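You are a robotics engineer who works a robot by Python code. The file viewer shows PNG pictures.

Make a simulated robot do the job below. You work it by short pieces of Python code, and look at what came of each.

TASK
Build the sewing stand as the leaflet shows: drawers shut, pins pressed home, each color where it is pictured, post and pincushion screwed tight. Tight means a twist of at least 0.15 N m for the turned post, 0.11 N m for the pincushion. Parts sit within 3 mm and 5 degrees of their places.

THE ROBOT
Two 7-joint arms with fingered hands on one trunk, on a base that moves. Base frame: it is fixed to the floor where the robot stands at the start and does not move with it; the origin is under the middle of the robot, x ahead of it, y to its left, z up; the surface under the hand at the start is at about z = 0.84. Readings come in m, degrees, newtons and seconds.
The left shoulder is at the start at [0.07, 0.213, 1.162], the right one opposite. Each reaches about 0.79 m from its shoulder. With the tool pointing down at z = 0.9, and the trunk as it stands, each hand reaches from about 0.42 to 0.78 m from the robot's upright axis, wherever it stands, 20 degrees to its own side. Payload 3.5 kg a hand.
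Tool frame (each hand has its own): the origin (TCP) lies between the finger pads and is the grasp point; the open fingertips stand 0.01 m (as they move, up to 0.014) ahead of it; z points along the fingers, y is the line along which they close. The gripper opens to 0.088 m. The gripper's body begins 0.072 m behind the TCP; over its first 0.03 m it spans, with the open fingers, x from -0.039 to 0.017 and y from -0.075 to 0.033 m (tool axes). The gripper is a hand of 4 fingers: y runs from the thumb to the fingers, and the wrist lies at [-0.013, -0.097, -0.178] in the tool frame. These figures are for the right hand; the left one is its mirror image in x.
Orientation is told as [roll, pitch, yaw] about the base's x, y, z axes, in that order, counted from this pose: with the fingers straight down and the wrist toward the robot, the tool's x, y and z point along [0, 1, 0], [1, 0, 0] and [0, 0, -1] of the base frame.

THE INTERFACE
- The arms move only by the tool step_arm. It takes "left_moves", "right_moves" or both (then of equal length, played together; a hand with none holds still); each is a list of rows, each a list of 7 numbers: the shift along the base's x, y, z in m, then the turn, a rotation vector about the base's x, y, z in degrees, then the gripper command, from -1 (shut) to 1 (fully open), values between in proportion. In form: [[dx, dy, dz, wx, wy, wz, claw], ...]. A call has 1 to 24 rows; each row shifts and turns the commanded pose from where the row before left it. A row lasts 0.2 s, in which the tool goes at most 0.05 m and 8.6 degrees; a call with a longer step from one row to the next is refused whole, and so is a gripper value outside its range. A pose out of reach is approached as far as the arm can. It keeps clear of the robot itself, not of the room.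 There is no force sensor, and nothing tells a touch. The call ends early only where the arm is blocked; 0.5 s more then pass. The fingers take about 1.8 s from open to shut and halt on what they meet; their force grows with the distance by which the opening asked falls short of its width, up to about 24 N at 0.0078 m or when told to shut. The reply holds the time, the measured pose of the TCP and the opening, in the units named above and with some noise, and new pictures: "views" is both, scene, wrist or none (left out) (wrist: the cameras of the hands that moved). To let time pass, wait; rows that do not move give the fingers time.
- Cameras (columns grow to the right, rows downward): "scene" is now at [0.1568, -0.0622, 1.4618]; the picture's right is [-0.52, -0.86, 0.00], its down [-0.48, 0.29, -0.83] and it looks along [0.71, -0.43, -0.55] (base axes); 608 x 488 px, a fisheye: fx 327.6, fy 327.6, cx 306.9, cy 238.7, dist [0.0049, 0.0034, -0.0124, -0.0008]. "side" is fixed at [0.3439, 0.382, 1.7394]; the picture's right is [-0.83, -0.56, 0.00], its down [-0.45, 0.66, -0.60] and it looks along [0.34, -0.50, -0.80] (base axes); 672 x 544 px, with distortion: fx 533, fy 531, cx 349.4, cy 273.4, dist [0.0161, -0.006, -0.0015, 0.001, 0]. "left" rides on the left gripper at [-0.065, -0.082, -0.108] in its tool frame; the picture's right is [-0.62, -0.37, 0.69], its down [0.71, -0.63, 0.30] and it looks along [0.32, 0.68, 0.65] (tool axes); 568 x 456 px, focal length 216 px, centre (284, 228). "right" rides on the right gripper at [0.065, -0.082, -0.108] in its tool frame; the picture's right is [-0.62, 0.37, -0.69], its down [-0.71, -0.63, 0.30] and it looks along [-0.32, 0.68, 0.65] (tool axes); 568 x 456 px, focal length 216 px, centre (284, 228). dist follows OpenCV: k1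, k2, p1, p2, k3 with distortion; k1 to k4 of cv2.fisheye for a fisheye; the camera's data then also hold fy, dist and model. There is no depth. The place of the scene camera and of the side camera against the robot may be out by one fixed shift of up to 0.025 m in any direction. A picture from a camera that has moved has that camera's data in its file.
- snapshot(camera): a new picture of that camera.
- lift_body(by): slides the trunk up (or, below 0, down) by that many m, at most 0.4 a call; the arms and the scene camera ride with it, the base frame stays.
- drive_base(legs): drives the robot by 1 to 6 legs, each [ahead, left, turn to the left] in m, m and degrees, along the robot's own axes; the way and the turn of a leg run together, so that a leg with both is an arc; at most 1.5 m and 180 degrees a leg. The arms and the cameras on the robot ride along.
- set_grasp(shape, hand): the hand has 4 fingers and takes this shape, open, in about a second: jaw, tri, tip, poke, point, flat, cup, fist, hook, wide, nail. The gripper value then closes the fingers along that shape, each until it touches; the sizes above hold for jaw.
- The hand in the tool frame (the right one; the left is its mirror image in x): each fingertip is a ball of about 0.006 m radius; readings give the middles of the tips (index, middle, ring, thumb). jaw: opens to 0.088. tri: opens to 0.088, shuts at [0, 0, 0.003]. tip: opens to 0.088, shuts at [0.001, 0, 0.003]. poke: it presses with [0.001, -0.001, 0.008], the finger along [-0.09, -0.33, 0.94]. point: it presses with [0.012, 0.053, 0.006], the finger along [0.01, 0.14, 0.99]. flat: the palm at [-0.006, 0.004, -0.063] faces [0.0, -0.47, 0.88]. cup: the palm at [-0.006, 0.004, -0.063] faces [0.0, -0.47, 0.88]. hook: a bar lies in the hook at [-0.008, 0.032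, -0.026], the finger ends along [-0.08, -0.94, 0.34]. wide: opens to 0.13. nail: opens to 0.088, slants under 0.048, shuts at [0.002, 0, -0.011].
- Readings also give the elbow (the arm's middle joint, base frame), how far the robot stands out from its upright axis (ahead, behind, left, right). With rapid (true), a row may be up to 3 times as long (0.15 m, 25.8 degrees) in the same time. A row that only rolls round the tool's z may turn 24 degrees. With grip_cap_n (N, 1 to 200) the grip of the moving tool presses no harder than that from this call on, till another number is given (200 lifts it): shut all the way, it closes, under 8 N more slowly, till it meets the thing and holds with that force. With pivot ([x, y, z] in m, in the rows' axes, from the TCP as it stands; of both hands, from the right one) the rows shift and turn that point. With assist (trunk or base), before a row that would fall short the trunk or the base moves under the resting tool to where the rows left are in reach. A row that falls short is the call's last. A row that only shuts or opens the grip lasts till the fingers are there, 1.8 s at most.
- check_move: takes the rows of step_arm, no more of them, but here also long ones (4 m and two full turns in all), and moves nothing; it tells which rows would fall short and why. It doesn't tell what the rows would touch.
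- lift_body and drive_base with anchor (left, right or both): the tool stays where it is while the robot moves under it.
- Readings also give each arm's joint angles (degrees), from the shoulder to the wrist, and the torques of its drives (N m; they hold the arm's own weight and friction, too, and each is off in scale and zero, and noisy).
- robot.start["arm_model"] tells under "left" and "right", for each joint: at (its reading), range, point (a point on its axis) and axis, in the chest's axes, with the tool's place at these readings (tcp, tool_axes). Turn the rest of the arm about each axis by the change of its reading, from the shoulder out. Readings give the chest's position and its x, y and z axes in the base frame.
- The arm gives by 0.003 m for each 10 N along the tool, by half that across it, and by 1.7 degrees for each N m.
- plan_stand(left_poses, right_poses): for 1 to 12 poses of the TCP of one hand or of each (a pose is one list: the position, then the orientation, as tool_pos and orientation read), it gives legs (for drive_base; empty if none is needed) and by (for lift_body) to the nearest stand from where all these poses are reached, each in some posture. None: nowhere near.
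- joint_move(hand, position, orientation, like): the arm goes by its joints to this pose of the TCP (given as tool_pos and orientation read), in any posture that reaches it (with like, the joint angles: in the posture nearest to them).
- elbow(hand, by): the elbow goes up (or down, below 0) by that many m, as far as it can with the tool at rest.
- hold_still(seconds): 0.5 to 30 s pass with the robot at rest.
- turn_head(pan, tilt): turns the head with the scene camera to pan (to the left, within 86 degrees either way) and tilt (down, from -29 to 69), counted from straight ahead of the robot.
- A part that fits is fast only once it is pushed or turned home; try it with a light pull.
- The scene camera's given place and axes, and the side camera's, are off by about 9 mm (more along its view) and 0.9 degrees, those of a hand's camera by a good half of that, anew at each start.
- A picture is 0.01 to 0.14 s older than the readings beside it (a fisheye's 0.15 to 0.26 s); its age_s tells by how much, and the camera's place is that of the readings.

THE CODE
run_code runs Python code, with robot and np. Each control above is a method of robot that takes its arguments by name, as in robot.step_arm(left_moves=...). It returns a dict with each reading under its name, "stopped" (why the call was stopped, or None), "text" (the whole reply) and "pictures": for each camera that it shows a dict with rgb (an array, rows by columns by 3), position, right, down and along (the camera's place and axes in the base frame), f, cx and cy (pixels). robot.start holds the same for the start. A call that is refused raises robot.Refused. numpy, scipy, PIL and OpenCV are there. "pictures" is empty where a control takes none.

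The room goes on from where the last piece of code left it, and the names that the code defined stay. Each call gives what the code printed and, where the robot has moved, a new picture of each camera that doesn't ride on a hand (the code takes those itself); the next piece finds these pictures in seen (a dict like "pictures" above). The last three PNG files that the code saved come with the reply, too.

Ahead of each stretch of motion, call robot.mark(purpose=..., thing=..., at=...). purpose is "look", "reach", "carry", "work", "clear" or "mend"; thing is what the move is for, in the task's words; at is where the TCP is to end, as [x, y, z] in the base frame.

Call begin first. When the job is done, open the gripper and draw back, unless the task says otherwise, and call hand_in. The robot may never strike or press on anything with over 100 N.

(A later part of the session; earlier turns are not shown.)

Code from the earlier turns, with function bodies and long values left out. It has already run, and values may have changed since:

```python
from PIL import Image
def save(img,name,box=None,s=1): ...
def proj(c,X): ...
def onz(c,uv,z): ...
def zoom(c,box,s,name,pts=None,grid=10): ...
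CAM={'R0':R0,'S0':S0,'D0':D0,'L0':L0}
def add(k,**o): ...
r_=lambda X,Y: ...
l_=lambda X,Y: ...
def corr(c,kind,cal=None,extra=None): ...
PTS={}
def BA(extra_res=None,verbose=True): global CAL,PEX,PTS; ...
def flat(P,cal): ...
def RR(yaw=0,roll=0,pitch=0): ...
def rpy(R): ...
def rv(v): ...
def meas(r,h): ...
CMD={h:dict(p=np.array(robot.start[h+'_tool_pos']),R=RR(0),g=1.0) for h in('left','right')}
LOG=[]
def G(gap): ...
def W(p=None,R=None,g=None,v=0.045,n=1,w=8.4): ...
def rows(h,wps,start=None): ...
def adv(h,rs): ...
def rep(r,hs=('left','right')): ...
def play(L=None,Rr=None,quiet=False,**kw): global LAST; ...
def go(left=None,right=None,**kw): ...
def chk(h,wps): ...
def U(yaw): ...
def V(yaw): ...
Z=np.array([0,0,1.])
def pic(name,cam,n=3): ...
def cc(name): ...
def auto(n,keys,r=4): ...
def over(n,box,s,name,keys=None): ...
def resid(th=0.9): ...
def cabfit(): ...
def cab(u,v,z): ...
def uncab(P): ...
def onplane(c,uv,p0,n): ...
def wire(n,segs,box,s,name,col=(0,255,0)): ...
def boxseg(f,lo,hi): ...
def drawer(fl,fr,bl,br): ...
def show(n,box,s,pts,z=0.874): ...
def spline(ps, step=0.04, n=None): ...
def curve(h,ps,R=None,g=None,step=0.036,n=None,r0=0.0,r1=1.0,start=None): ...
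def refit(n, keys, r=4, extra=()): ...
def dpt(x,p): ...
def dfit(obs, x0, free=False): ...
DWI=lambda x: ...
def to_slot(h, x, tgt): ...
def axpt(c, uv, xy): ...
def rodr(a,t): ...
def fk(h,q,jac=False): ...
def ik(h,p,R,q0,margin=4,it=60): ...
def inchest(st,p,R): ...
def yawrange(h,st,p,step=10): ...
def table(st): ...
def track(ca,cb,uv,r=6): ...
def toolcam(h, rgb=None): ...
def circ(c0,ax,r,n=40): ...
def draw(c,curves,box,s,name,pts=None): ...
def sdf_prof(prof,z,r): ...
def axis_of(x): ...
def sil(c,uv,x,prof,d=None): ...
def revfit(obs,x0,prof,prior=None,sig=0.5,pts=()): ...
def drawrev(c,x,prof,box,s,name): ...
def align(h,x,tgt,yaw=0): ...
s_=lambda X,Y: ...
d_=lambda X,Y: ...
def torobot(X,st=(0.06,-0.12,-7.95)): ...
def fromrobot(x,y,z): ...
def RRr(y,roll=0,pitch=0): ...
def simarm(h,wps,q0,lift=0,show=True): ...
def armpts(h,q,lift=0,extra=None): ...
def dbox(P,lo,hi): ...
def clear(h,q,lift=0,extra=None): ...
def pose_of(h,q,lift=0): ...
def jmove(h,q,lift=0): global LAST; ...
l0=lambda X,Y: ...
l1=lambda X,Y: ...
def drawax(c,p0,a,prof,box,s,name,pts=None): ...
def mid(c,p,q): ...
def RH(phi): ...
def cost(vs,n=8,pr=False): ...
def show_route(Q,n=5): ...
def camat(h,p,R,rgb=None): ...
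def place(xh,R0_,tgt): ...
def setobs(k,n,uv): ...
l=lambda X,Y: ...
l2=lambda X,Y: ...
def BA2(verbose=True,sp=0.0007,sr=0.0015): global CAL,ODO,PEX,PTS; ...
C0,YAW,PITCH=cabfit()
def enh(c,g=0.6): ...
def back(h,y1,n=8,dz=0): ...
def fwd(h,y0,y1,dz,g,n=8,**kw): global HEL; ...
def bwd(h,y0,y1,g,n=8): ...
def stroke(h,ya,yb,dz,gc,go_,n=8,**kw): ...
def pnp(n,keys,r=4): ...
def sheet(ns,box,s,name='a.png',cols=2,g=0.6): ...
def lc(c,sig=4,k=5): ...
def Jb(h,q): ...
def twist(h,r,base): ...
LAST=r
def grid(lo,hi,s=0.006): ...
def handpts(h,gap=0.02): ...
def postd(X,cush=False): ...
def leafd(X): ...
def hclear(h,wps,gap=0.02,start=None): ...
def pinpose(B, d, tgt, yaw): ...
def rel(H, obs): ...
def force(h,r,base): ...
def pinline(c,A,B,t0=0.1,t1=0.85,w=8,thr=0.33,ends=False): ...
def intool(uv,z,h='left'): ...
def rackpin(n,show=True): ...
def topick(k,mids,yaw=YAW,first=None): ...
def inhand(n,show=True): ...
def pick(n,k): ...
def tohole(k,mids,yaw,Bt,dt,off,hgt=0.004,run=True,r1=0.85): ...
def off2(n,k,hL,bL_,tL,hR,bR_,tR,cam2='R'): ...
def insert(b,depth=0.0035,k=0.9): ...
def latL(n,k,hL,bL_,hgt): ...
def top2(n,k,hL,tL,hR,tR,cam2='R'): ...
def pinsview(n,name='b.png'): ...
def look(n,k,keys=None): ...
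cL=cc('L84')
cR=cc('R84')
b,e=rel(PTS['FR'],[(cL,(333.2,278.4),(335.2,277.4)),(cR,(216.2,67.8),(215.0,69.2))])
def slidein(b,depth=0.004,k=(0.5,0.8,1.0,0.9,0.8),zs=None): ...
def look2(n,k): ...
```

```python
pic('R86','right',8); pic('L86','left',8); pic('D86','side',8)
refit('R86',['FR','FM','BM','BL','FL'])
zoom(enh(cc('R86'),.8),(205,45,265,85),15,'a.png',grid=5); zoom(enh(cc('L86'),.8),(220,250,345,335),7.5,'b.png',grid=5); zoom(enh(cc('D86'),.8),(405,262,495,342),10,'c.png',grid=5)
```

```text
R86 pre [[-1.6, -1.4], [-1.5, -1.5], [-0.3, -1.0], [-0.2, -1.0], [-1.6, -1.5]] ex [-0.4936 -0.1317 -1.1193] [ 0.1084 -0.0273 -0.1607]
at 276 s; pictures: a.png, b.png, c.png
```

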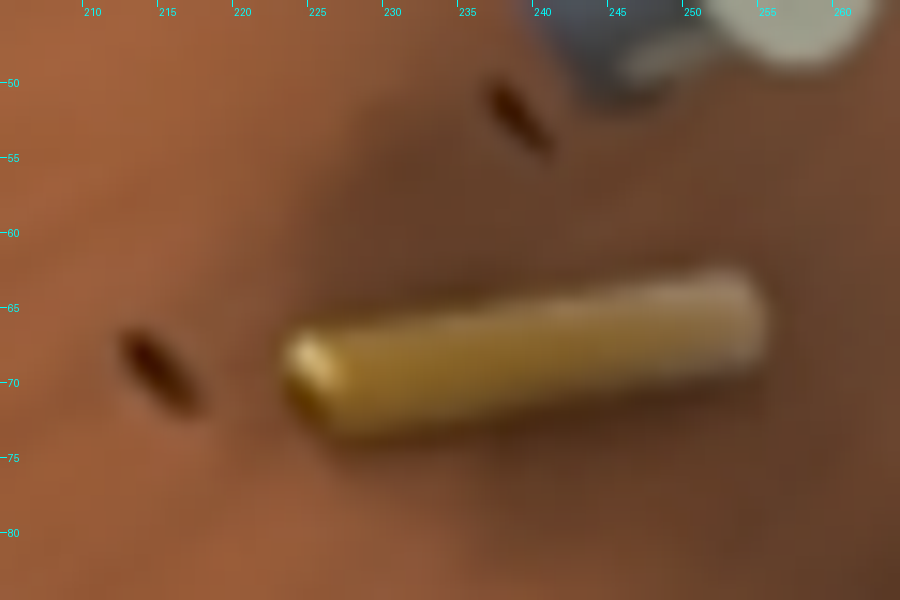

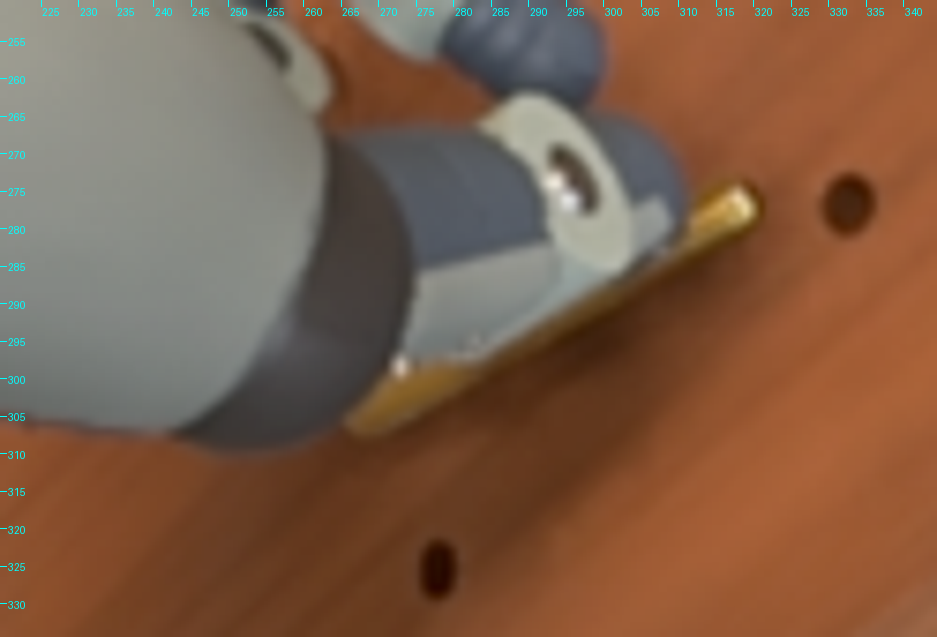

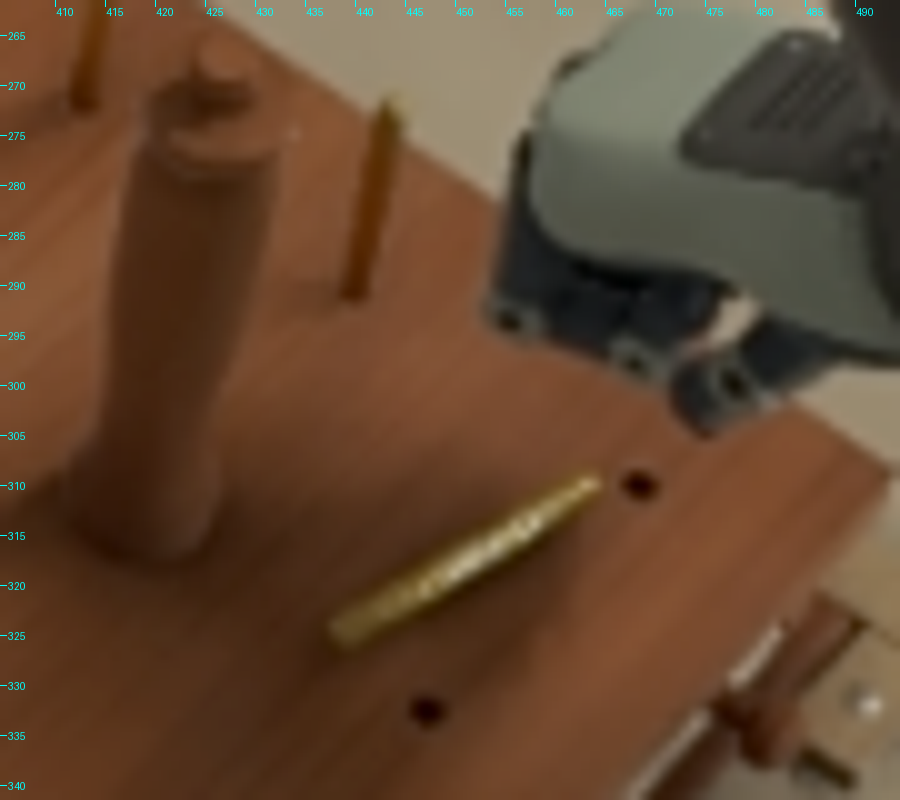

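```python
cR=cc('R86'); cL=cc('L86'); cD=cc('D86')
zc=0.9002+0.003
def relz(c,uv,uh,H,z): return onz(c,np.array(uv)-np.array(uh)+proj(c,H)[0],z)
E1=[relz(cR,(225.3,69.8),(214.9,69.3),PTS['FR'],zc),relz(cL,(319.0,276.6),(332.7,276.7),PTS['FR'],zc),relz(cD,(464.2,309.6),(468.3,309.9),PTS['FR'],zc)]
E2=[relz(cR,(254.0,65.6),(238.9,52.2),PTS['FM'],zc),relz(cL,(267.5,304.3),(277.9,325.4),PTS['FM'],zc),relz(cD,(438.0,325.0),(447.2,332.4),PTS['FM'],zc)]
for a,b_ in zip(E1,E2): print(np.round(uncab(a),4),np.round(uncab(b_),4),np.linalg.norm(a-b_))
E1=np.mean(E1,0); E2=np.mean(E2,0); print(E1,E2,np.degrees(np.arctan2(*(E2-E1)[1::-1])))
# the left hand's outline from the right camera, in its own tool y,z
pic('R87','right',4); save(CAM['R87']['rgb'],'a.png',s=1.7)
for nme in('R66','R68'):
    c=cc(nme); r=CAM[nme]['read']; p_,R_=meas(r,'left')
    g=[[p_+R_@np.array([0,y,z]) for z in(-.12,.01)] for y in np.arange(-.08,.061,.02)]+[[p_+R_@np.array([0,y,z]) for y in(-.08,.06)] for z in np.arange(-.12,.001,.02)]
    draw(c,[np.array(x) for x in g],(290,0,510,200),4.5,'b.png' if nme=='R66' else 'c.png')
```

```text
[-0.0594 -0.0566  0.003 ] [-0.0451  0.0027  0.003 ] 0.06092625318906335
[-0.0597 -0.0576  0.003 ] [-0.0452  0.0009  0.003 ] 0.06024117234321468
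[-0.0607 -0.0592  0.003 ] [-0.0452  0.0005  0.003 ] 0.06173344723440029
[ 0.4829 -0.1823  0.9032] [ 0.5061 -0.1259  0.9032] 67.59533859575811
at 276 s; pictures: a.png, b.png, c.png
```

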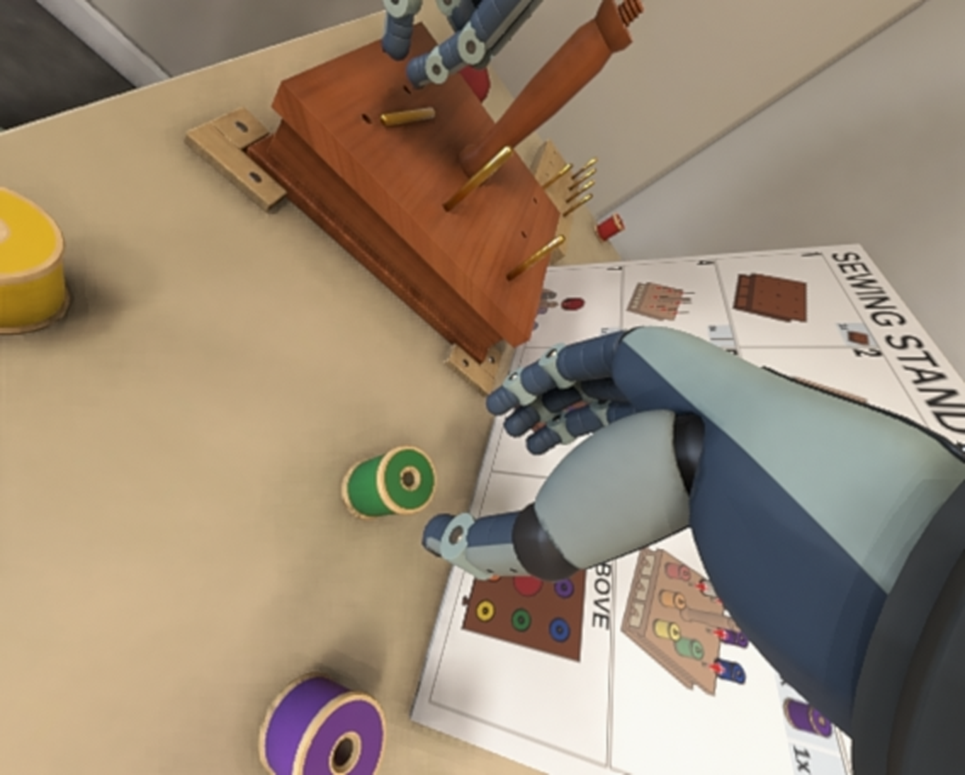

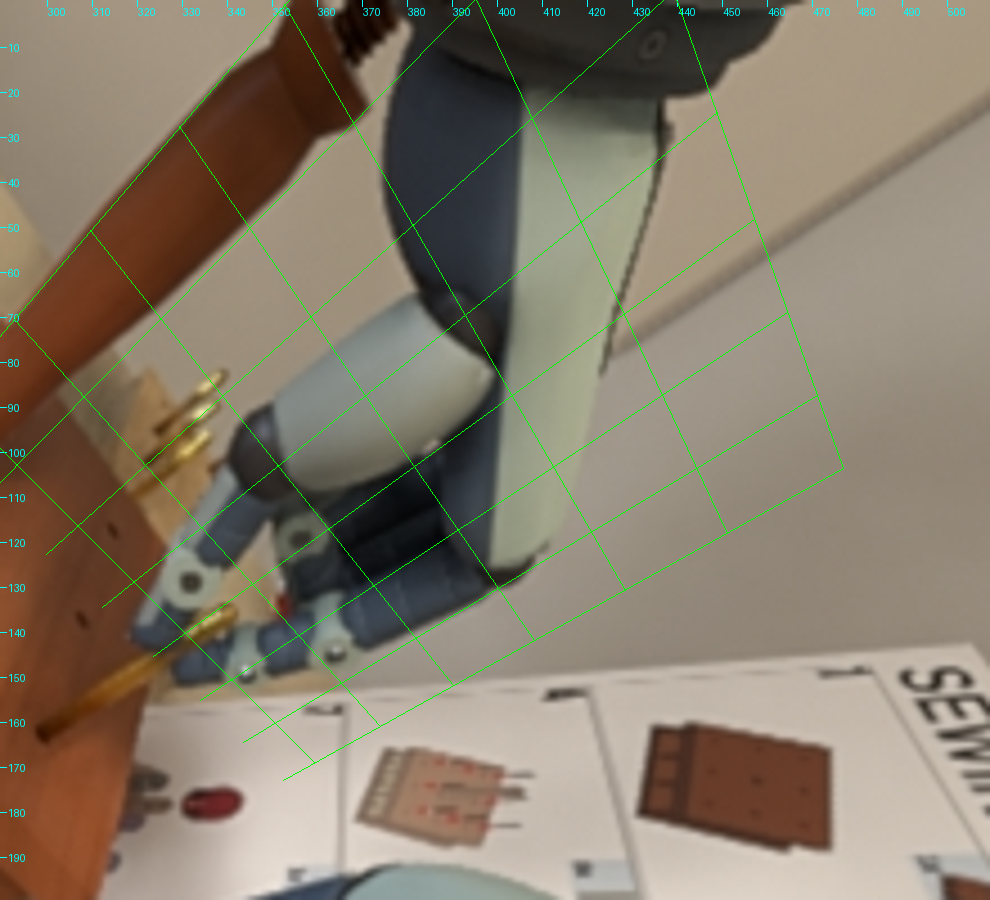

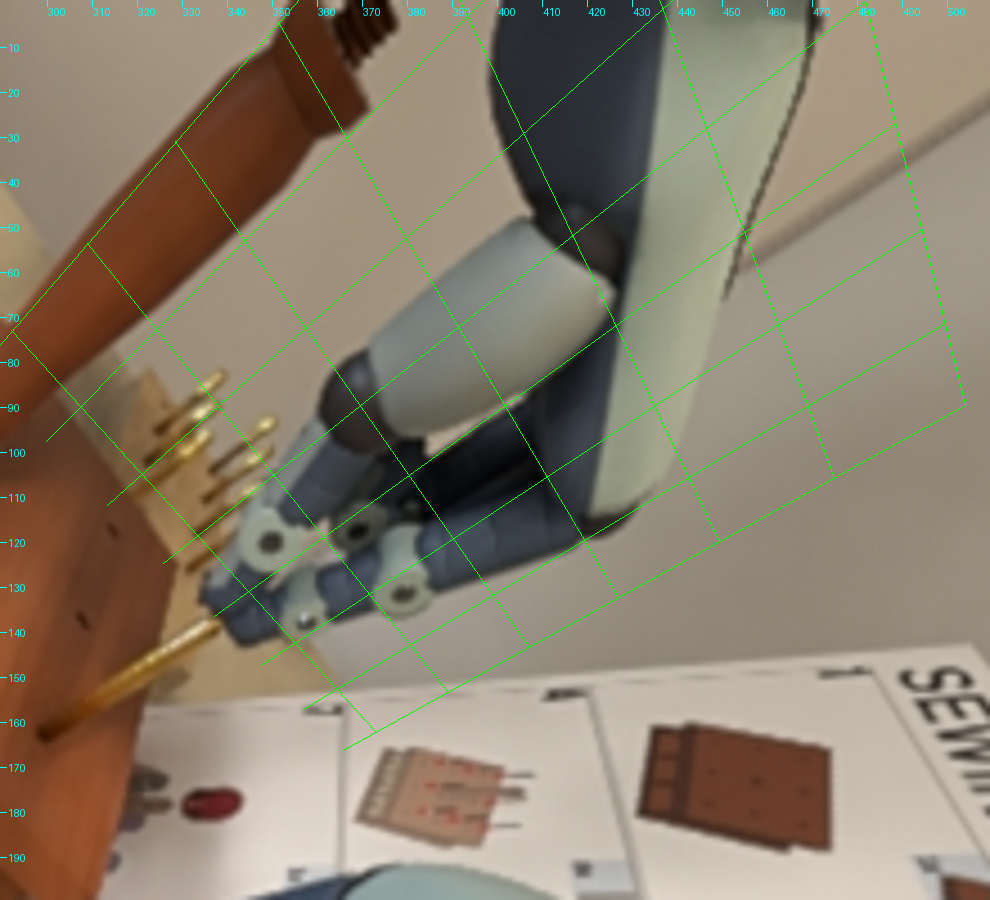

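```python
seenk=set()
for r,c in LOG:
    for h in('left','right'):
        if r.get(h+'_shape') in('tri','jaw') :
            key=(h,r[h+'_shape'],round((c[h]['g']+1)*0.044,4),r[h+'_finger_gap'])
            if key not in seenk and (key[1]=='tri' or key[2]<0.016): seenk.add(key); print(r['time'],key,r[h+'_fingertips'])
```

```text
8.8 ('left', 'jaw', 0.0, 0.0398) [[-0.0051, 0.0262, 0.0024], [0.0089, 0.0274, 0.0027], [0.0232, 0.0269, -0.0002], [-0.001, -0.0313, 0.0034]]
8.8 ('right', 'jaw', 0.0, 0.0402) [[0.0049, 0.0275, 0.0029], [-0.0097, 0.0282, 0.0033], [-0.0239, 0.0266, 0.0], [0.0012, -0.0294, 0.003]]
11.3 ('left', 'jaw', 0.0, 0.0389) [[-0.0051, 0.0262, 0.0024], [0.0089, 0.0274, 0.0027], [0.0232, 0.0269, -0.0002], [0.0011, -0.0314, 0.0028]]
11.3 ('right', 'jaw', 0.0, 0.0395) [[0.0049, 0.0275, 0.0029], [-0.0097, 0.0282, 0.0033], [-0.0242, 0.0283, 0.0002], [0.0005, -0.0286, 0.0033]]
14.2 ('right', 'jaw', 0.0, 0.0393) [[0.0047, 0.0277, 0.0049], [-0.0092, 0.028, 0.0037], [-0.0242, 0.0283, 0.0002], [0.0, -0.0296, 0.0033]]
18.1 ('left', 'jaw', 0.0, 0.039) [[-0.0051, 0.0262, 0.0024], [0.0089, 0.0274, 0.0027], [0.0232, 0.0269, -0.0002], [0.0, -0.0317, 0.0035]]
18.1 ('right', 'jaw', 0.0, 0.0469) [[0.0054, 0.0303, 0.004], [-0.0083, 0.0293, 0.0039], [-0.0233, 0.0309, 0.0001], [0.0005, -0.0281, 0.0016]]
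21.3 ('right', 'jaw', 0.0, 0.0) [[0.0049, 0.0, 0.0032], [-0.0114, 0.0005, 0.002], [-0.0227, 0.0019, -0.0004], [-0.0015, 0.003, -0.0005]]
31.8 ('right', 'jaw', 0.0, 0.0411) [[0.005, 0.0287, 0.0032], [-0.0087, 0.0276, 0.0033], [-0.0234, 0.0273, 0.0], [0.0008, -0.0291, 0.003]]
37.7 ('left', 'jaw', 0.0, 0.0) [[-0.0056, -0.0012, 0.0019], [0.0115, 0.0027, 0.0036], [0.023, 0.0036, 0.0003], [0.002, 0.0019, -0.0012]]
37.7 ('right', 'jaw', 0.0, 0.0401) [[0.0063, 0.028, 0.0033], [-0.0087, 0.0276, 0.0033], [-0.0225, 0.0282, 0.0008], [0.0008, -0.0291, 0.003]]
45.1 ('right', 'jaw', 0.0, 0.0398) [[0.0048, 0.0287, 0.0033], [-0.0087, 0.0276, 0.0033], [-0.0212, 0.0287, 0.0002], [0.0, -0.0287, 0.003]]
52.4 ('right', 'jaw', 0.0, 0.0394) [[0.0048, 0.0287, 0.0033], [-0.0087, 0.0276, 0.0033], [-0.0224, 0.0281, 0.0006], [0.0011, -0.0298, 0.0027]]
91.4 ('left', 'tri', 0.088, 0.0797) [[-0.007, 0.0491, 0.002], [0.0083, 0.0494, 0.0028], [0.0213, -0.0058, -0.0447], [-0.0001, -0.0504, 0.0006]]
102.1 ('left', 'tri', 0.056, 0.057) [[-0.0071, 0.0341, 0.0032], [0.0082, 0.0338, 0.0031], [0.0207, -0.0064, -0.0455], [-0.0001, -0.0348, 0.0031]]
104.2 ('left', 'tri', 0.0, 0.0189) [[-0.0084, 0.0127, 0.0025], [0.0078, 0.0134, 0.0031], [0.021, -0.0061, -0.0483], [-0.0004, -0.0167, 0.0016]]
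105.3 ('left', 'tri', 0.0, 0.0163) [[-0.0066, 0.0124, 0.0036], [0.0101, 0.0128, 0.0033], [0.0208, -0.0054, -0.0541], [-0.0004, -0.0167, 0.0016]]
107.4 ('left', 'tri', 0.0, 0.0128) [[-0.0065, 0.0042, 0.001], [0.0076, 0.0153, 0.0036], [0.0209, -0.0028, -0.0546], [0.002, -0.0147, 0.0017]]
109.3 ('left', 'tri', 0.0, 0.0108) [[-0.006, 0.0032, 0.0016], [0.0104, 0.0153, 0.0043], [0.0209, -0.0028, -0.0546], [0.0014, -0.013, 0.0023]]
110.5 ('left', 'tri', 0.0, 0.0055) [[-0.0063, 0.0037, 0.0023], [0.0059, 0.0046, 0.0018], [0.0203, -0.0042, -0.0525], [0.0015, -0.0025, -0.0013]]
197.5 ('right', 'jaw', 0.015, 0.0186) [[0.0062, 0.0164, 0.0027], [-0.0095, 0.0147, 0.0027], [-0.0236, 0.0108, 0.0014], [0.0008, -0.0169, 0.0023]]
203.1 ('right', 'jaw', 0.015, 0.0199) [[0.0052, 0.0149, 0.0034], [-0.0093, 0.0155, 0.003], [-0.023, 0.0109, -0.0005], [0.0018, -0.0159, 0.0018]]
207.7 ('right', 'jaw', 0.012, 0.0176) [[0.0046, 0.0165, 0.0032], [-0.0104, 0.0112, 0.0019], [-0.0231, 0.0098, -0.0001], [-0.0041, -0.0133, 0.0006]]
at 276 s; pictures: none, as the robot has not moved
```

```python
p0=CMD['left']['p'].copy()
wl,pg=topick('tf3',[cab(-.082,-.01,.072),cab(-.06,.08,.075)],first=[W(p0+[-0.003,0.004,0.012],g=G(0.019))]); print(len(wl)); hclear('left',wl,0.019)
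robot.mark(purpose='reach',thing='pin',at=[float(v) for v in pg]); go(left=wl)
def rackpin(n,show=True):
    z=0.7*CMD['left']['p'][2]+0.3*CAM[n]['read']['left_tool_pos'][2]+0.0003; tc=toolcam('left',CAM[n]['rgb'])
    A,B=proj(tc,[[-.0005,0,z-.9055],[-.0005,0,z-.8622]])
    A,B,e0,e1,wd=pinline(tc,A,B,0.15,0.55); d=(B-A)/np.linalg.norm(B-A)
    top=e0+3.3*d; base=e1-3.9*d
    T=intool(top,z-.9055); Bs=intool(base,z-.8622); M=T+(Bs-T)*(0.003-T[2])/(Bs[2]-T[2])
    print(n,'top',np.round(top,1),'base',np.round(base,1),'w',round(wd,1),'T',np.round(T*1000,1),'B',np.round(Bs*1000,1),'at tips',np.round(M[:2]*1000,1))
    if show: zoom(enh(tc,.8),(255,230,345,305),6,'a.png',[top,base,e0,e1],grid=5)
    return M,T,Bs
pic('L88','left',3); M,T,Bs=rackpin('L88')
sheet(['L63','L75','L82','L83'],(265,240,345,305),6,'b.png',g=0.8)
```

```text
15
post [ 18  20  24  24  29  52  81  76  78  93 105 112 116 116 116] leaflet min 190
left t 280.3 pos [0.6766 0.0655 0.8933] rpy [-0.3, 0.1, -8.2] err mm [-0.1  1.5  0.3] deg [-0.3  0.1  0.2] gap 0.0184 q [115.8, 43.5, 41.7, 96.1, 34.1, 13.0, -40.8] tau [12.13, -2.39, 7.12, -1.23, -0.59, 0.13, -0.04]
L88 top [279.9 257.1] base [320.8 268.8] w 7.9 T [ -2.4   1.1 -12.1] B [-2.3  1.8 31.2] at tips [-2.3  1.3]
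at 280 s; pictures: scene, side, a.png, b.png
```

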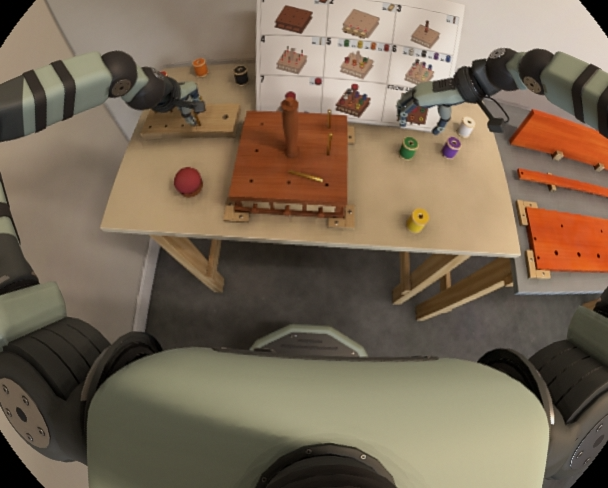

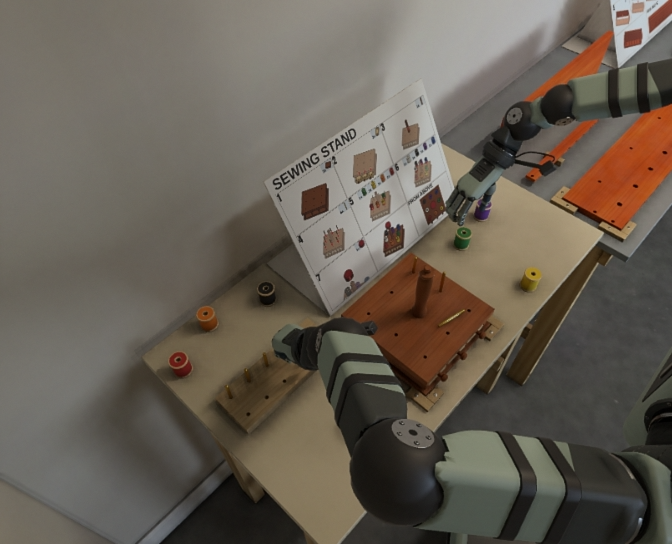

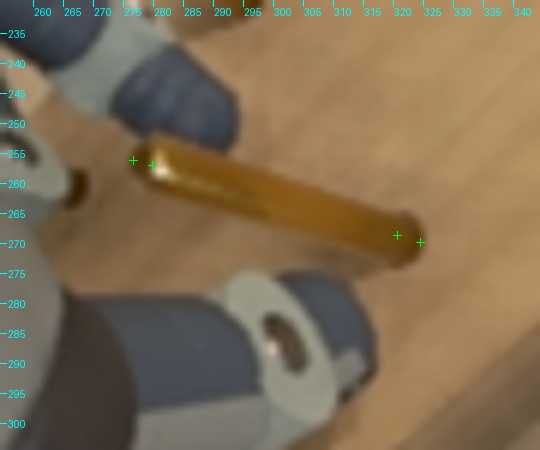

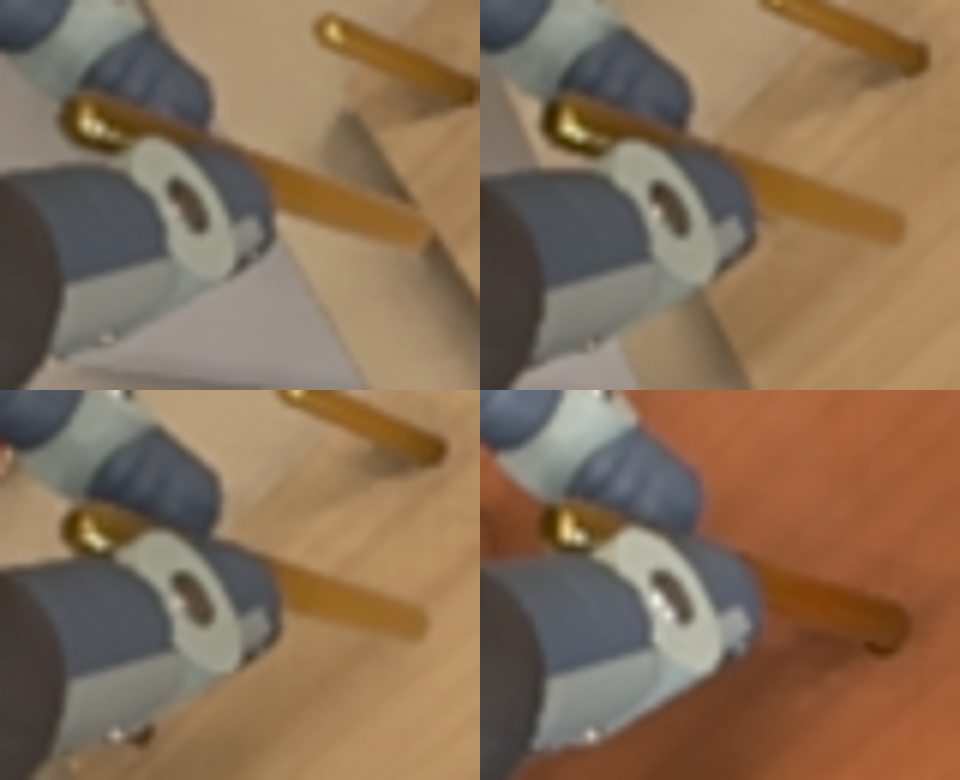

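```python
Bt,bot=pick(89,'BM')
sheet(['L75','L89'],(265,240,345,305),6,'a.png',g=0.8)
```

```text
left t 282.9 pos [0.6744 0.0643 0.963 ] rpy [-0.4, 0.0, -8.2] err mm [-2.3  0.3 -0. ] deg [-0.4  0.1  0.2] gap 0.0033 q [125.1, 44.3, 44.4, 98.1, 43.0, 7.0, -38.9] tau [11.83, -3.38, 6.96, -1.47, -0.67, 0.22, -0.08]
[[-0.0003, 0.0066, 0.002], [0.0073, -0.0031, -0.0456], [0.0215, -0.0057, -0.0515], [0.0001, -0.0076, 0.0018]]
L89 bottom px [332.4 275.5] tool [-0.8 -0.2 47. ] w 5.8
at 283 s; pictures: scene, side, a.png
```

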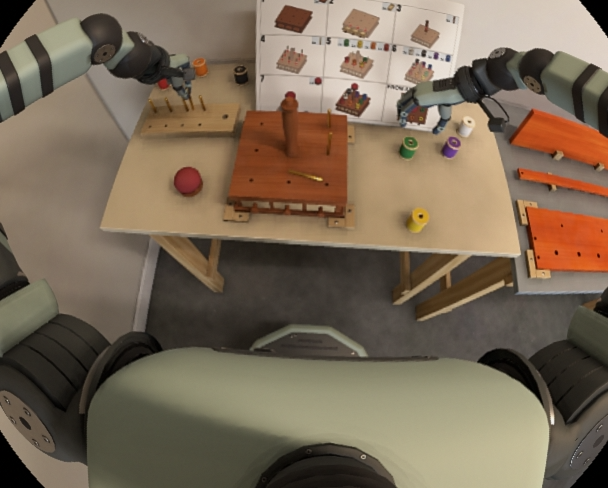

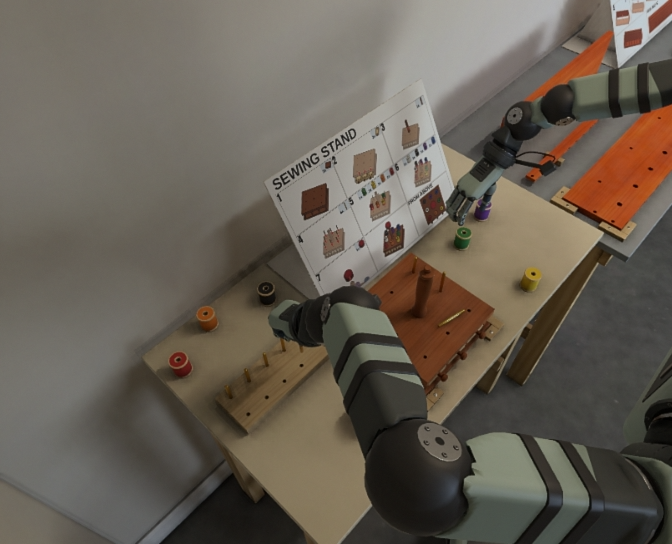

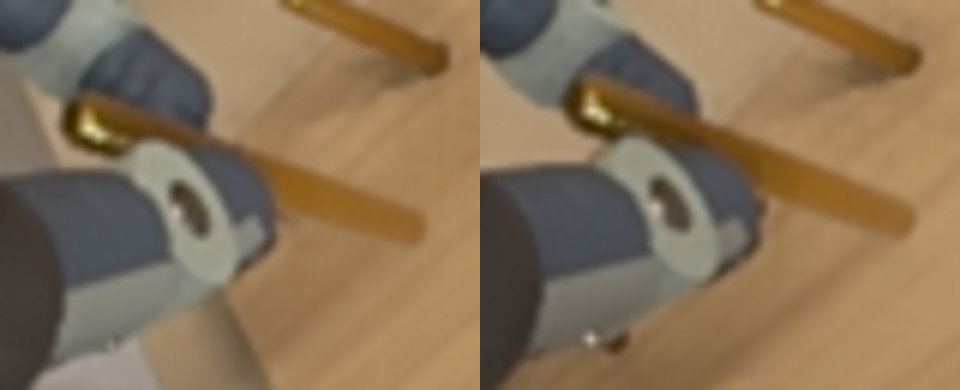

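```python
Bt=intool(bot+[1.2,0.35],0.047); dt=(Bt-np.array([-.002,-.0003,.003]))/0.044; print(Bt,dt)
wl=tohole('BM',[cab(.10,.15,.085),cab(.092,.06,.082),cab(.075,.015,.074)],YAW-90,Bt,dt,np.array([0,.001,0]),hgt=0.004,run=False,r1=0.95); chk('left',wl)
```

```text
[-0.0015 -0.0011  0.047 ] [ 0.0113 -0.0171  1.    ]
14 [ 0.6178 -0.1431  0.9512]
post [118 115 112 108 101  92  85  76  62  49  41  35  35  35] leaflet min 76
every row is in reach
left fingertips at the last pose, as now bent (base frame): [[0.616, -0.149, 0.949], [0.625, -0.141, 0.997], [0.64, -0.141, 1.003], [0.619, -0.135, 0.949]]
at 283 s; pictures: scene, side
```

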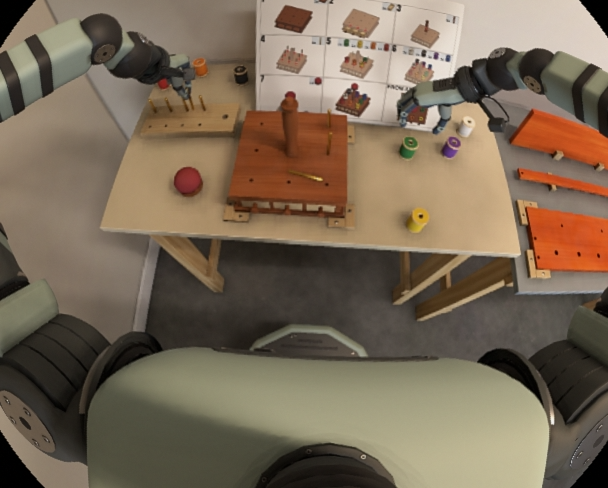

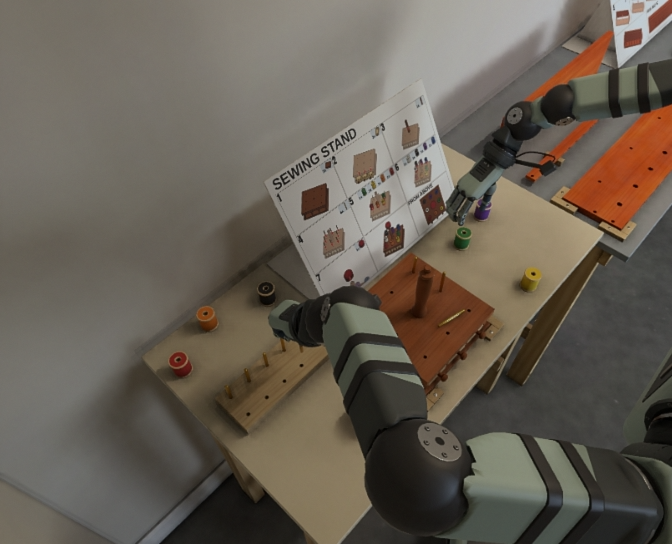

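```python
def look(n,k,cam2='R'):
    pic('L%d'%n,'left',4); pic(cam2+'%d'%n,{'R':'right','S':'scene','D':'side'}[cam2],4)
    cL=cc('L%d'%n); cR=cc(cam2+'%d'%n); H=PTS[k]
    zoom(enh(cL,.6),(318,265,346,291),18,'_a.png',grid=2)
    u=proj(cR,H)[0].astype(int); box=(u[0]-10,max(0,u[1]-18),u[0]+18,max(0,u[1]-18)+26)
    zoom(enh(cR,.6),box,18,'_b.png',grid=2); zoom(enh(cL,.7),(268,245,348,295),5,'_c.png',grid=10)
    box=(u[0]-15,max(0,u[1]-55),u[0]+65,max(0,u[1]-55)+62); zoom(enh(cR,.7),box,5,'_d.png',grid=10)
    M=Image.new('RGB',(1010,780)); M.paste(Image.open('_a.png'),(0,0)); M.paste(Image.open('_b.png'),(506,0)); M.paste(Image.open('_c.png'),(0,470)); M.paste(Image.open('_d.png'),(506,470)); M.save('a.png')
    print(LAST['left_fingertips'])
robot.mark(purpose='carry',thing='pin',at=[0.6178,-0.1431,0.943]); go(left=wl)
look(90,'BM')
```

```text
left t 286.9 pos [ 0.6175 -0.1433  0.9523] rpy [-0.9, -0.9, -98.4] err mm [-0.3 -0.2  1.1] deg [ 0.1  0.2 -0. ] gap 0.0026 q [113.8, 19.8, 45.2, 75.4, 14.9, -45.5, -96.7] tau [15.2, 0.28, 6.02, -1.81, -0.78, -0.18, -0.06]
[[-0.0008, 0.0069, 0.0028], [0.0067, -0.0042, -0.0418], [0.0217, -0.0058, -0.0476], [-0.0001, -0.0086, 0.0024]]
at 287 s; pictures: scene, side, _c.png, _d.png, a.png
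```

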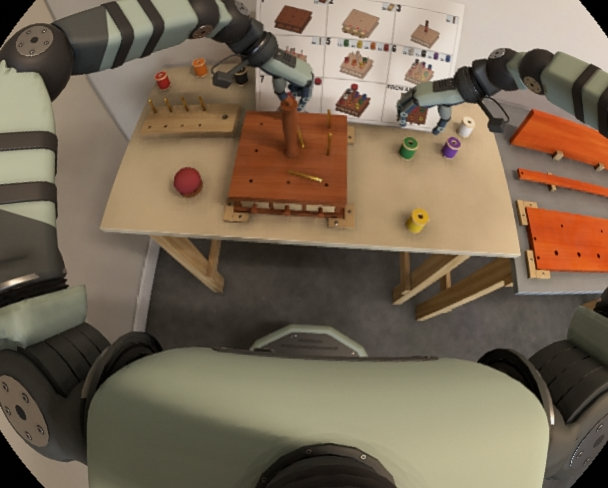

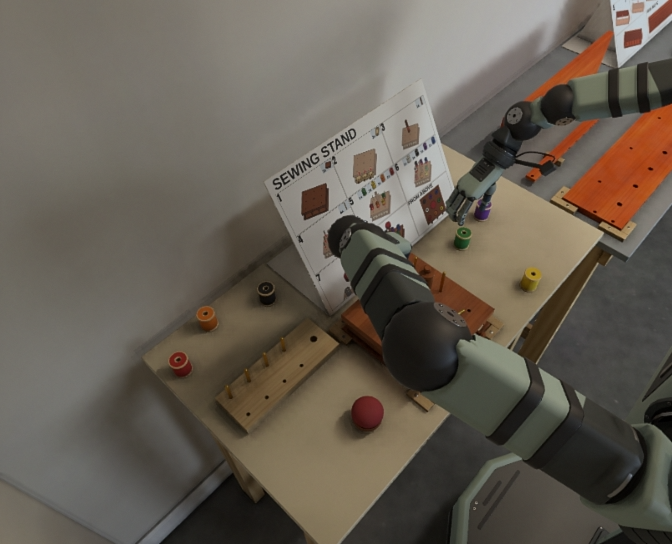

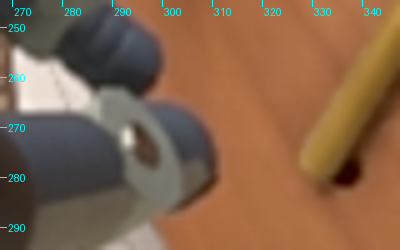

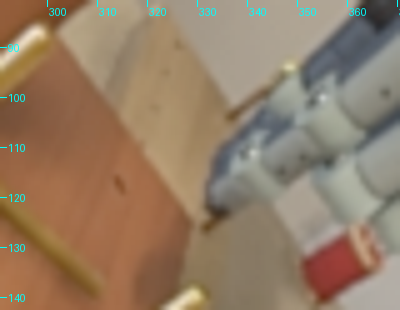

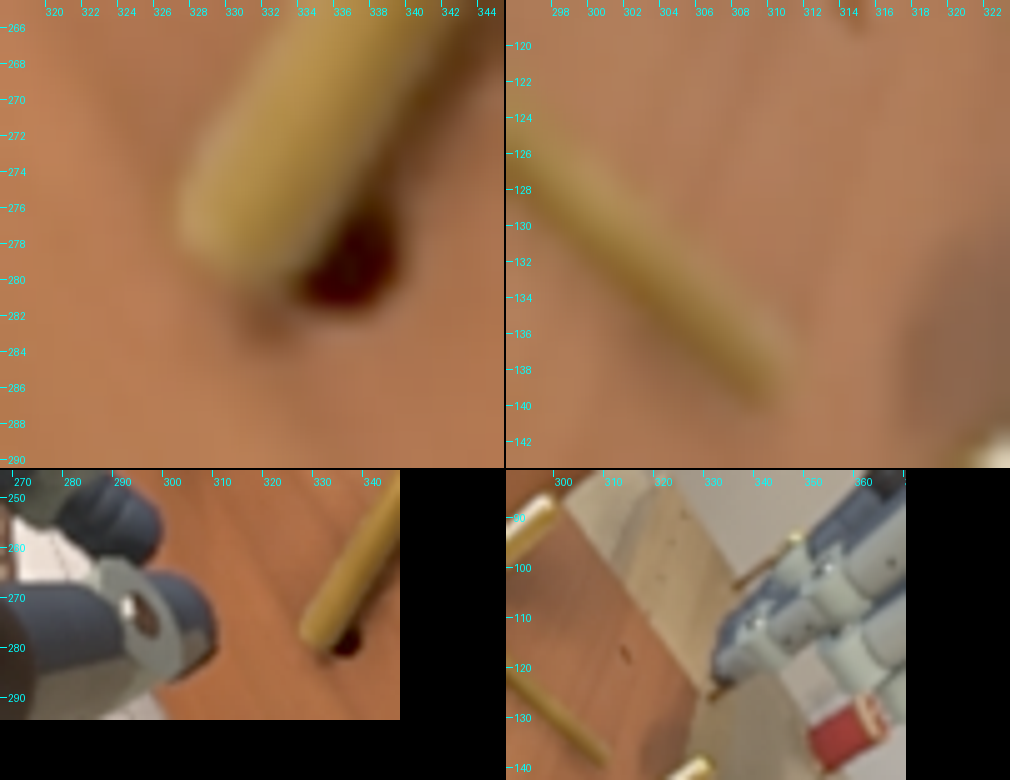

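```python
pic('L91','left',10); pic('R91','right',10); pic('S91','scene',10)
refit('R91',['FR','FM','BL','FL']); refit('S91',['FR','FM','ML','FL','BL'])
zoom(enh(cc('L91'),.8),(300,170,420,300),7.5,'a.png',grid=10); zoom(enh(cc('R91'),.8),(255,80,335,170),10,'b.png',grid=5); zoom(enh(cc('S91'),.8),(270,105,345,190),11,'c.png',grid=5)
```

```text
R91 pre [[-2.7, -1.7], [-1.9, -1.6], [-0.8, -0.9], [-1.9, -2.0]] ex [-1.3902 -0.0544 -1.256 ] [ 0.1241 -0.0805 -0.0606]
S91 pre [[0.9, 0.9], [0.7, 1.1], [0.5, 0.9], [0.7, 0.9], [0.3, 0.8]] ex [ 0.2684  0.3175 -0.0487] [-0.1281  0.0868 -0.0251]
at 287 s; pictures: a.png, b.png, c.png
```

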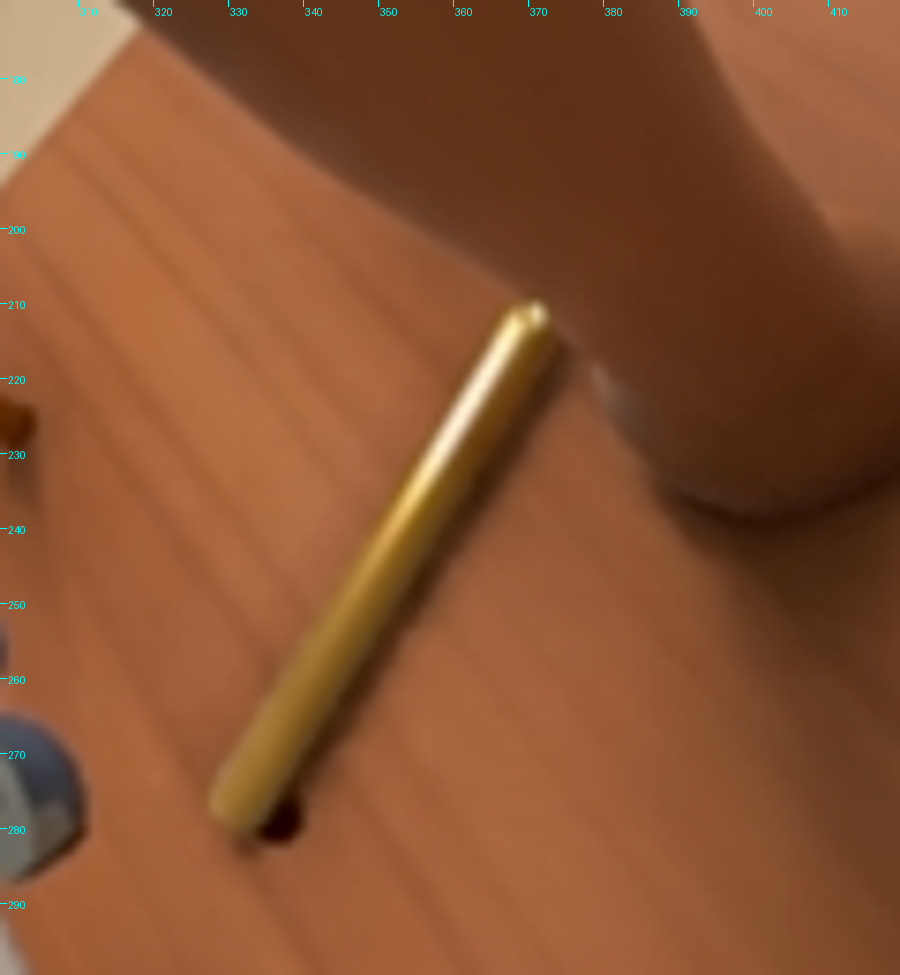

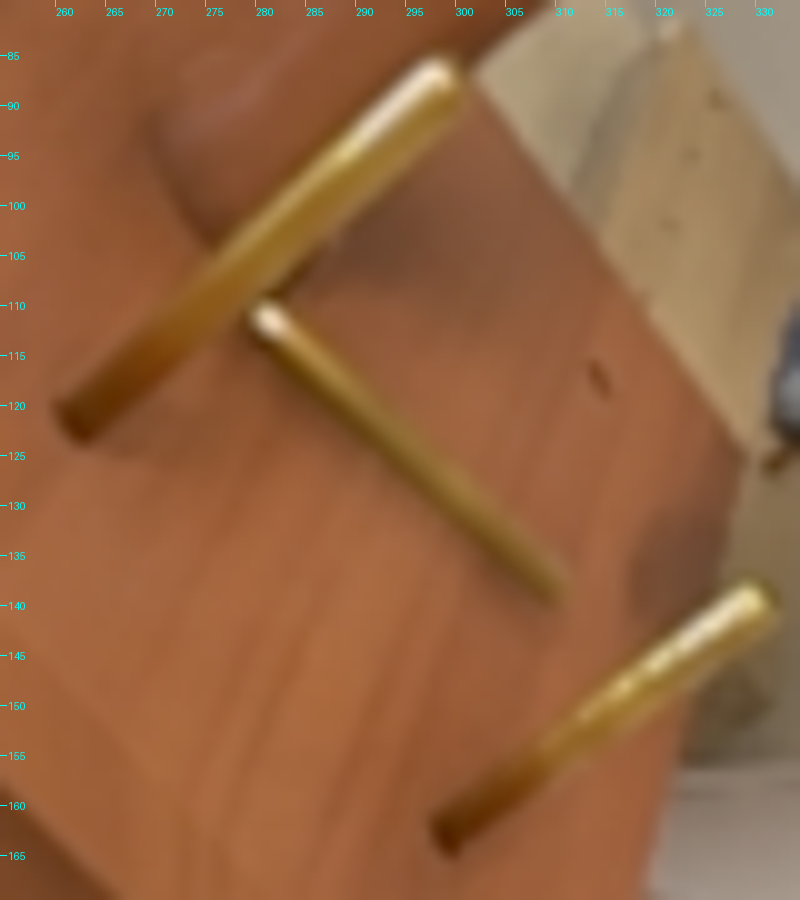

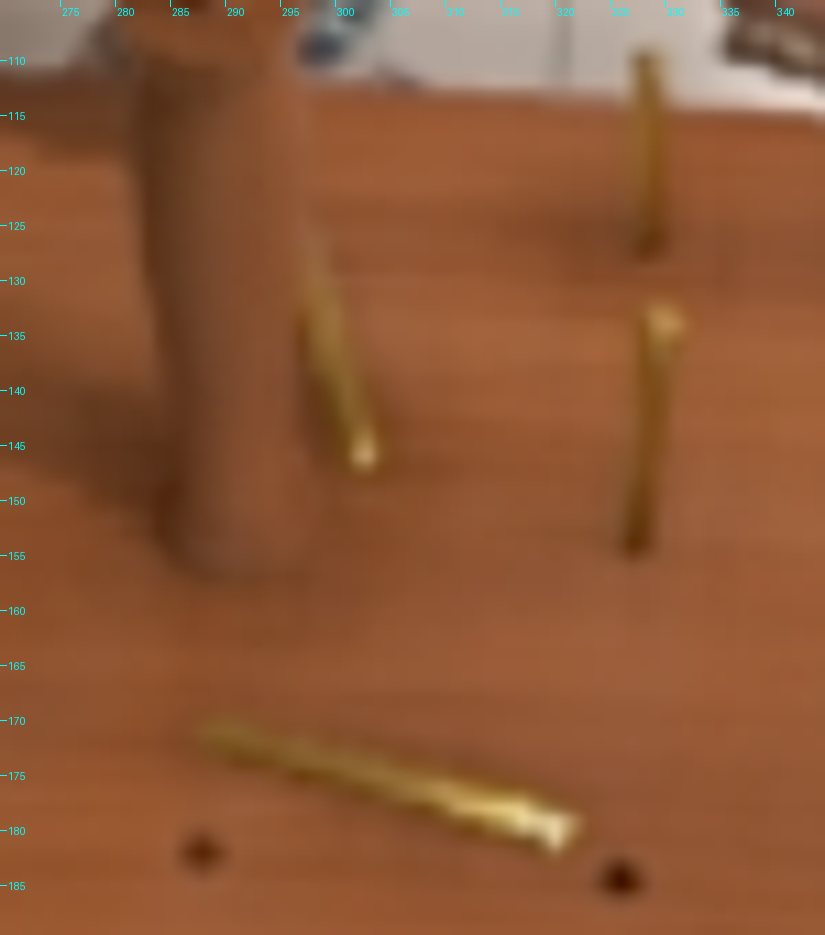

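```python
cR=cc('R91'); cL=cc('L91'); cS=cc('S91')
F4=relz(cL,(330.7,277.7),(336.3,278.4),PTS['BM'],zc); T4=relz(cL,(370.3,211.5),(336.3,278.4),PTS['BM'],zc)
print(np.round(uncab(F4),4),np.round(uncab(T4),4),np.linalg.norm(F4-T4))
print(np.round(uncab(onz(cR,(310.2,138.6),zc)),4),np.round(uncab(onz(cR,(280.5,110.7),zc)),4),np.round(uncab(onz(cS,(302.7,146.2),zc)),4))
e4=(T4-F4)/np.linalg.norm(T4-F4); yaw4=np.degrees(np.arctan2(e4[1],e4[0]))%360-90; g4=F4+0.022*e4; print(yaw4,g4)
STD=(0.06,-0.12,-7.95,0)
print(yawrange('right',STD,g4,5),yawrange('right',STD,E1,5))
def RHr(phi,tilt=90):  # right hand, index side up, fingers towards azimuth phi, tilted from straight down by tilt
    R=RR(phi-90); return rv(R[:,1]*tilt)@R if (rv(R[:,1]*tilt)@R)[2,0]>0 else rv(-R[:,1]*tilt)@R
print(np.round(RHr(90),2))
q0=np.array(LAST['right_joint angles']); qL=np.array(LAST['left_joint angles'])
for P in([0.50,-0.24,0.99],[0.55,-0.27,0.99],[0.62,-0.22,1.0],[0.47,-0.19,0.98]):
  for phi in(60,80,100,120):
    for tl in(60,90):
        q=q0
        for f in np.linspace(0,1,6)[1:]: q,ok=ik('right',*inchest(STD,P,RHr(phi,tl*f)),q)
        print(P,phi,tl,ok,np.round(q)) if ok else None
  print('left',yawrange('left',STD,np.array(P)+0.023*Z,10))
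```

```text
[ 0.0685 -0.0022  0.003 ] [ 0.0109 -0.021   0.003 ] 0.06056667848495122
[ 0.0686 -0.003   0.003 ] [ 0.0112 -0.0191  0.003 ] [ 0.0115 -0.02    0.003 ]
99.72223635800941 [ 0.5963 -0.1498  0.9032]
[-35, 130] [-50, 200]
[[ 0.  1.  0.]
 [ 0.  0.  1.]
 [ 1.  0. -0.]]
[0.5, -0.24, 0.99] 60 90 True [ 58.  55.  68. 131. -57.  25. -51.]
[0.5, -0.24, 0.99] 80 60 True [106.  60.  50. 131.  -3.  22. -21.]
[0.5, -0.24, 0.99] 80 90 True [ 81.  58.  51. 121. -42.   4. -26.]
[0.5, -0.24, 0.99] 100 60 True [107.  58.  51. 118.  -2.  -8. -26.]
[0.5, -0.24, 0.99] 100 90 True [ 83.  56.  57. 107. -31. -23. -16.]
[0.5, -0.24, 0.99] 120 60 True [103.  50.  55. 102.   1. -35. -32.]
[0.5, -0.24, 0.99] 120 90 True [ 77.  49.  70.  90. -20. -50. -13.]
left [-200, 20]
[0.55, -0.27, 0.99] 60 60 True [106.  54.  51. 130.  -1.  43.  -8.]
[0.55, -0.27, 0.99] 60 90 True [ 78.  52.  52. 120. -56.  25. -32.]
[0.55, -0.27, 0.99] 80 60 True [106.  58.  52. 119.  -2.  11. -19.]
[0.55, -0.27, 0.99] 80 90 True [ 82.  57.  55. 109. -38.  -3. -17.]
[0.55, -0.27, 0.99] 100 60 True [103.  54.  55. 104.  -1. -18. -25.]
[0.55, -0.27, 0.99] 100 90 True [ 78.  53.  66.  93. -28. -32. -10.]
[0.55, -0.27, 0.99] 120 60 True [ 98.  46.  61.  86.   4. -46. -33.]
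[0.55, -0.27, 0.99] 120 90 True [ 72.  44.  82.  73. -12. -62. -14.]
left [-160, 10]
[0.62, -0.22, 1.0] 60 60 True [106.  38.  57. 115.   8.  41.   6.]
[0.62, -0.22, 1.0] 60 90 True [ 83.  38.  53. 106. -49.  33. -19.]
[0.62, -0.22, 1.0] 80 60 True [100.  43.  62. 105.   3.  11. -12.]
[0.62, -0.22, 1.0] 80 90 True [ 78.  44.  67.  96. -30.   0. -12.]
[0.62, -0.22, 1.0] 100 60 True [ 96.  40.  67.  88.   4. -20. -22.]
[0.62, -0.22, 1.0] 100 90 True [ 73.  39.  79.  78. -18. -33. -10.]
[0.62, -0.22, 1.0] 120 60 True [ 92.  30.  71.  65.  10. -50. -33.]
[0.62, -0.22, 1.0] 120 90 True [ 72.  26.  91.  50.   2. -67. -20.]
left [-130, 20]
[0.47, -0.19, 0.98] 80 60 True [ 99.  53.  54. 137.  -7.  35. -24.]
[0.47, -0.19, 0.98] 80 90 True [ 72.  53.  55. 127. -46.  11. -37.]
[0.47, -0.19, 0.98] 100 60 True [104.  53.  52. 126.  -4.   4. -27.]
[0.47, -0.19, 0.98] 100 90 True [ 80.  52.  55. 114. -32. -14. -23.]
[0.47, -0.19, 0.98] 120 60 True [102.  47.  55. 111.  -1. -24. -31.]
[0.47, -0.19, 0.98] 120 90 True [ 78.  47.  64.  99. -22. -40. -16.]
left [-220, 30]
at 287 s; pictures: none, as the robot has not moved
```

```python
robot.mark(purpose='mend',thing='pin',at=[float(v) for v in g4])
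r=robot.set_grasp(shape='nail',hand='right'); LAST=r; CMD['right']['g']=1.0; print(r['right_fingertips'],r['right_finger_gap'])
wl=curve('left',[cab(.07,.03,.066),cab(.075,.135,.08)],RR(YAW-90),g=G(0.019),step=0.03)
R4=RR(yaw4); h4=g4+[0,0,0.045]
wr=curve('right',[[0.583,-0.345,0.985],[0.602,-0.25,1.0],h4+[0.006,-0.015,0.035],h4+[0,0,0.01],h4],R4,g=G(0.016),step=0.03)
hclear('right',wr,0.016); print(len(wl),len(wr))
print([np.round(np.r_[uncab(w['p'])],3).tolist() for w in wr])
```

```text
[[-0.001, 0.0496, 0.0017], [-0.0077, -0.0034, -0.0346], [-0.0201, -0.0062, -0.0426], [0.0001, -0.0502, 0.0015]] 0.0776
post [170 161 147 128 103  76  50  27  16  15  11   9] leaflet min 98
6 12
[[0.061, -0.225, 0.059], [0.062, -0.214, 0.077], [0.063, -0.2, 0.086], [0.066, -0.179, 0.092], [0.068, -0.15, 0.097], [0.069, -0.12, 0.1], [0.065, -0.091, 0.099], [0.061, -0.062, 0.095], [0.058, -0.038, 0.089], [0.055, -0.021, 0.082], [0.049, -0.011, 0.066], [0.048, -0.009, 0.048]]
at 288 s; pictures: scene, side
```

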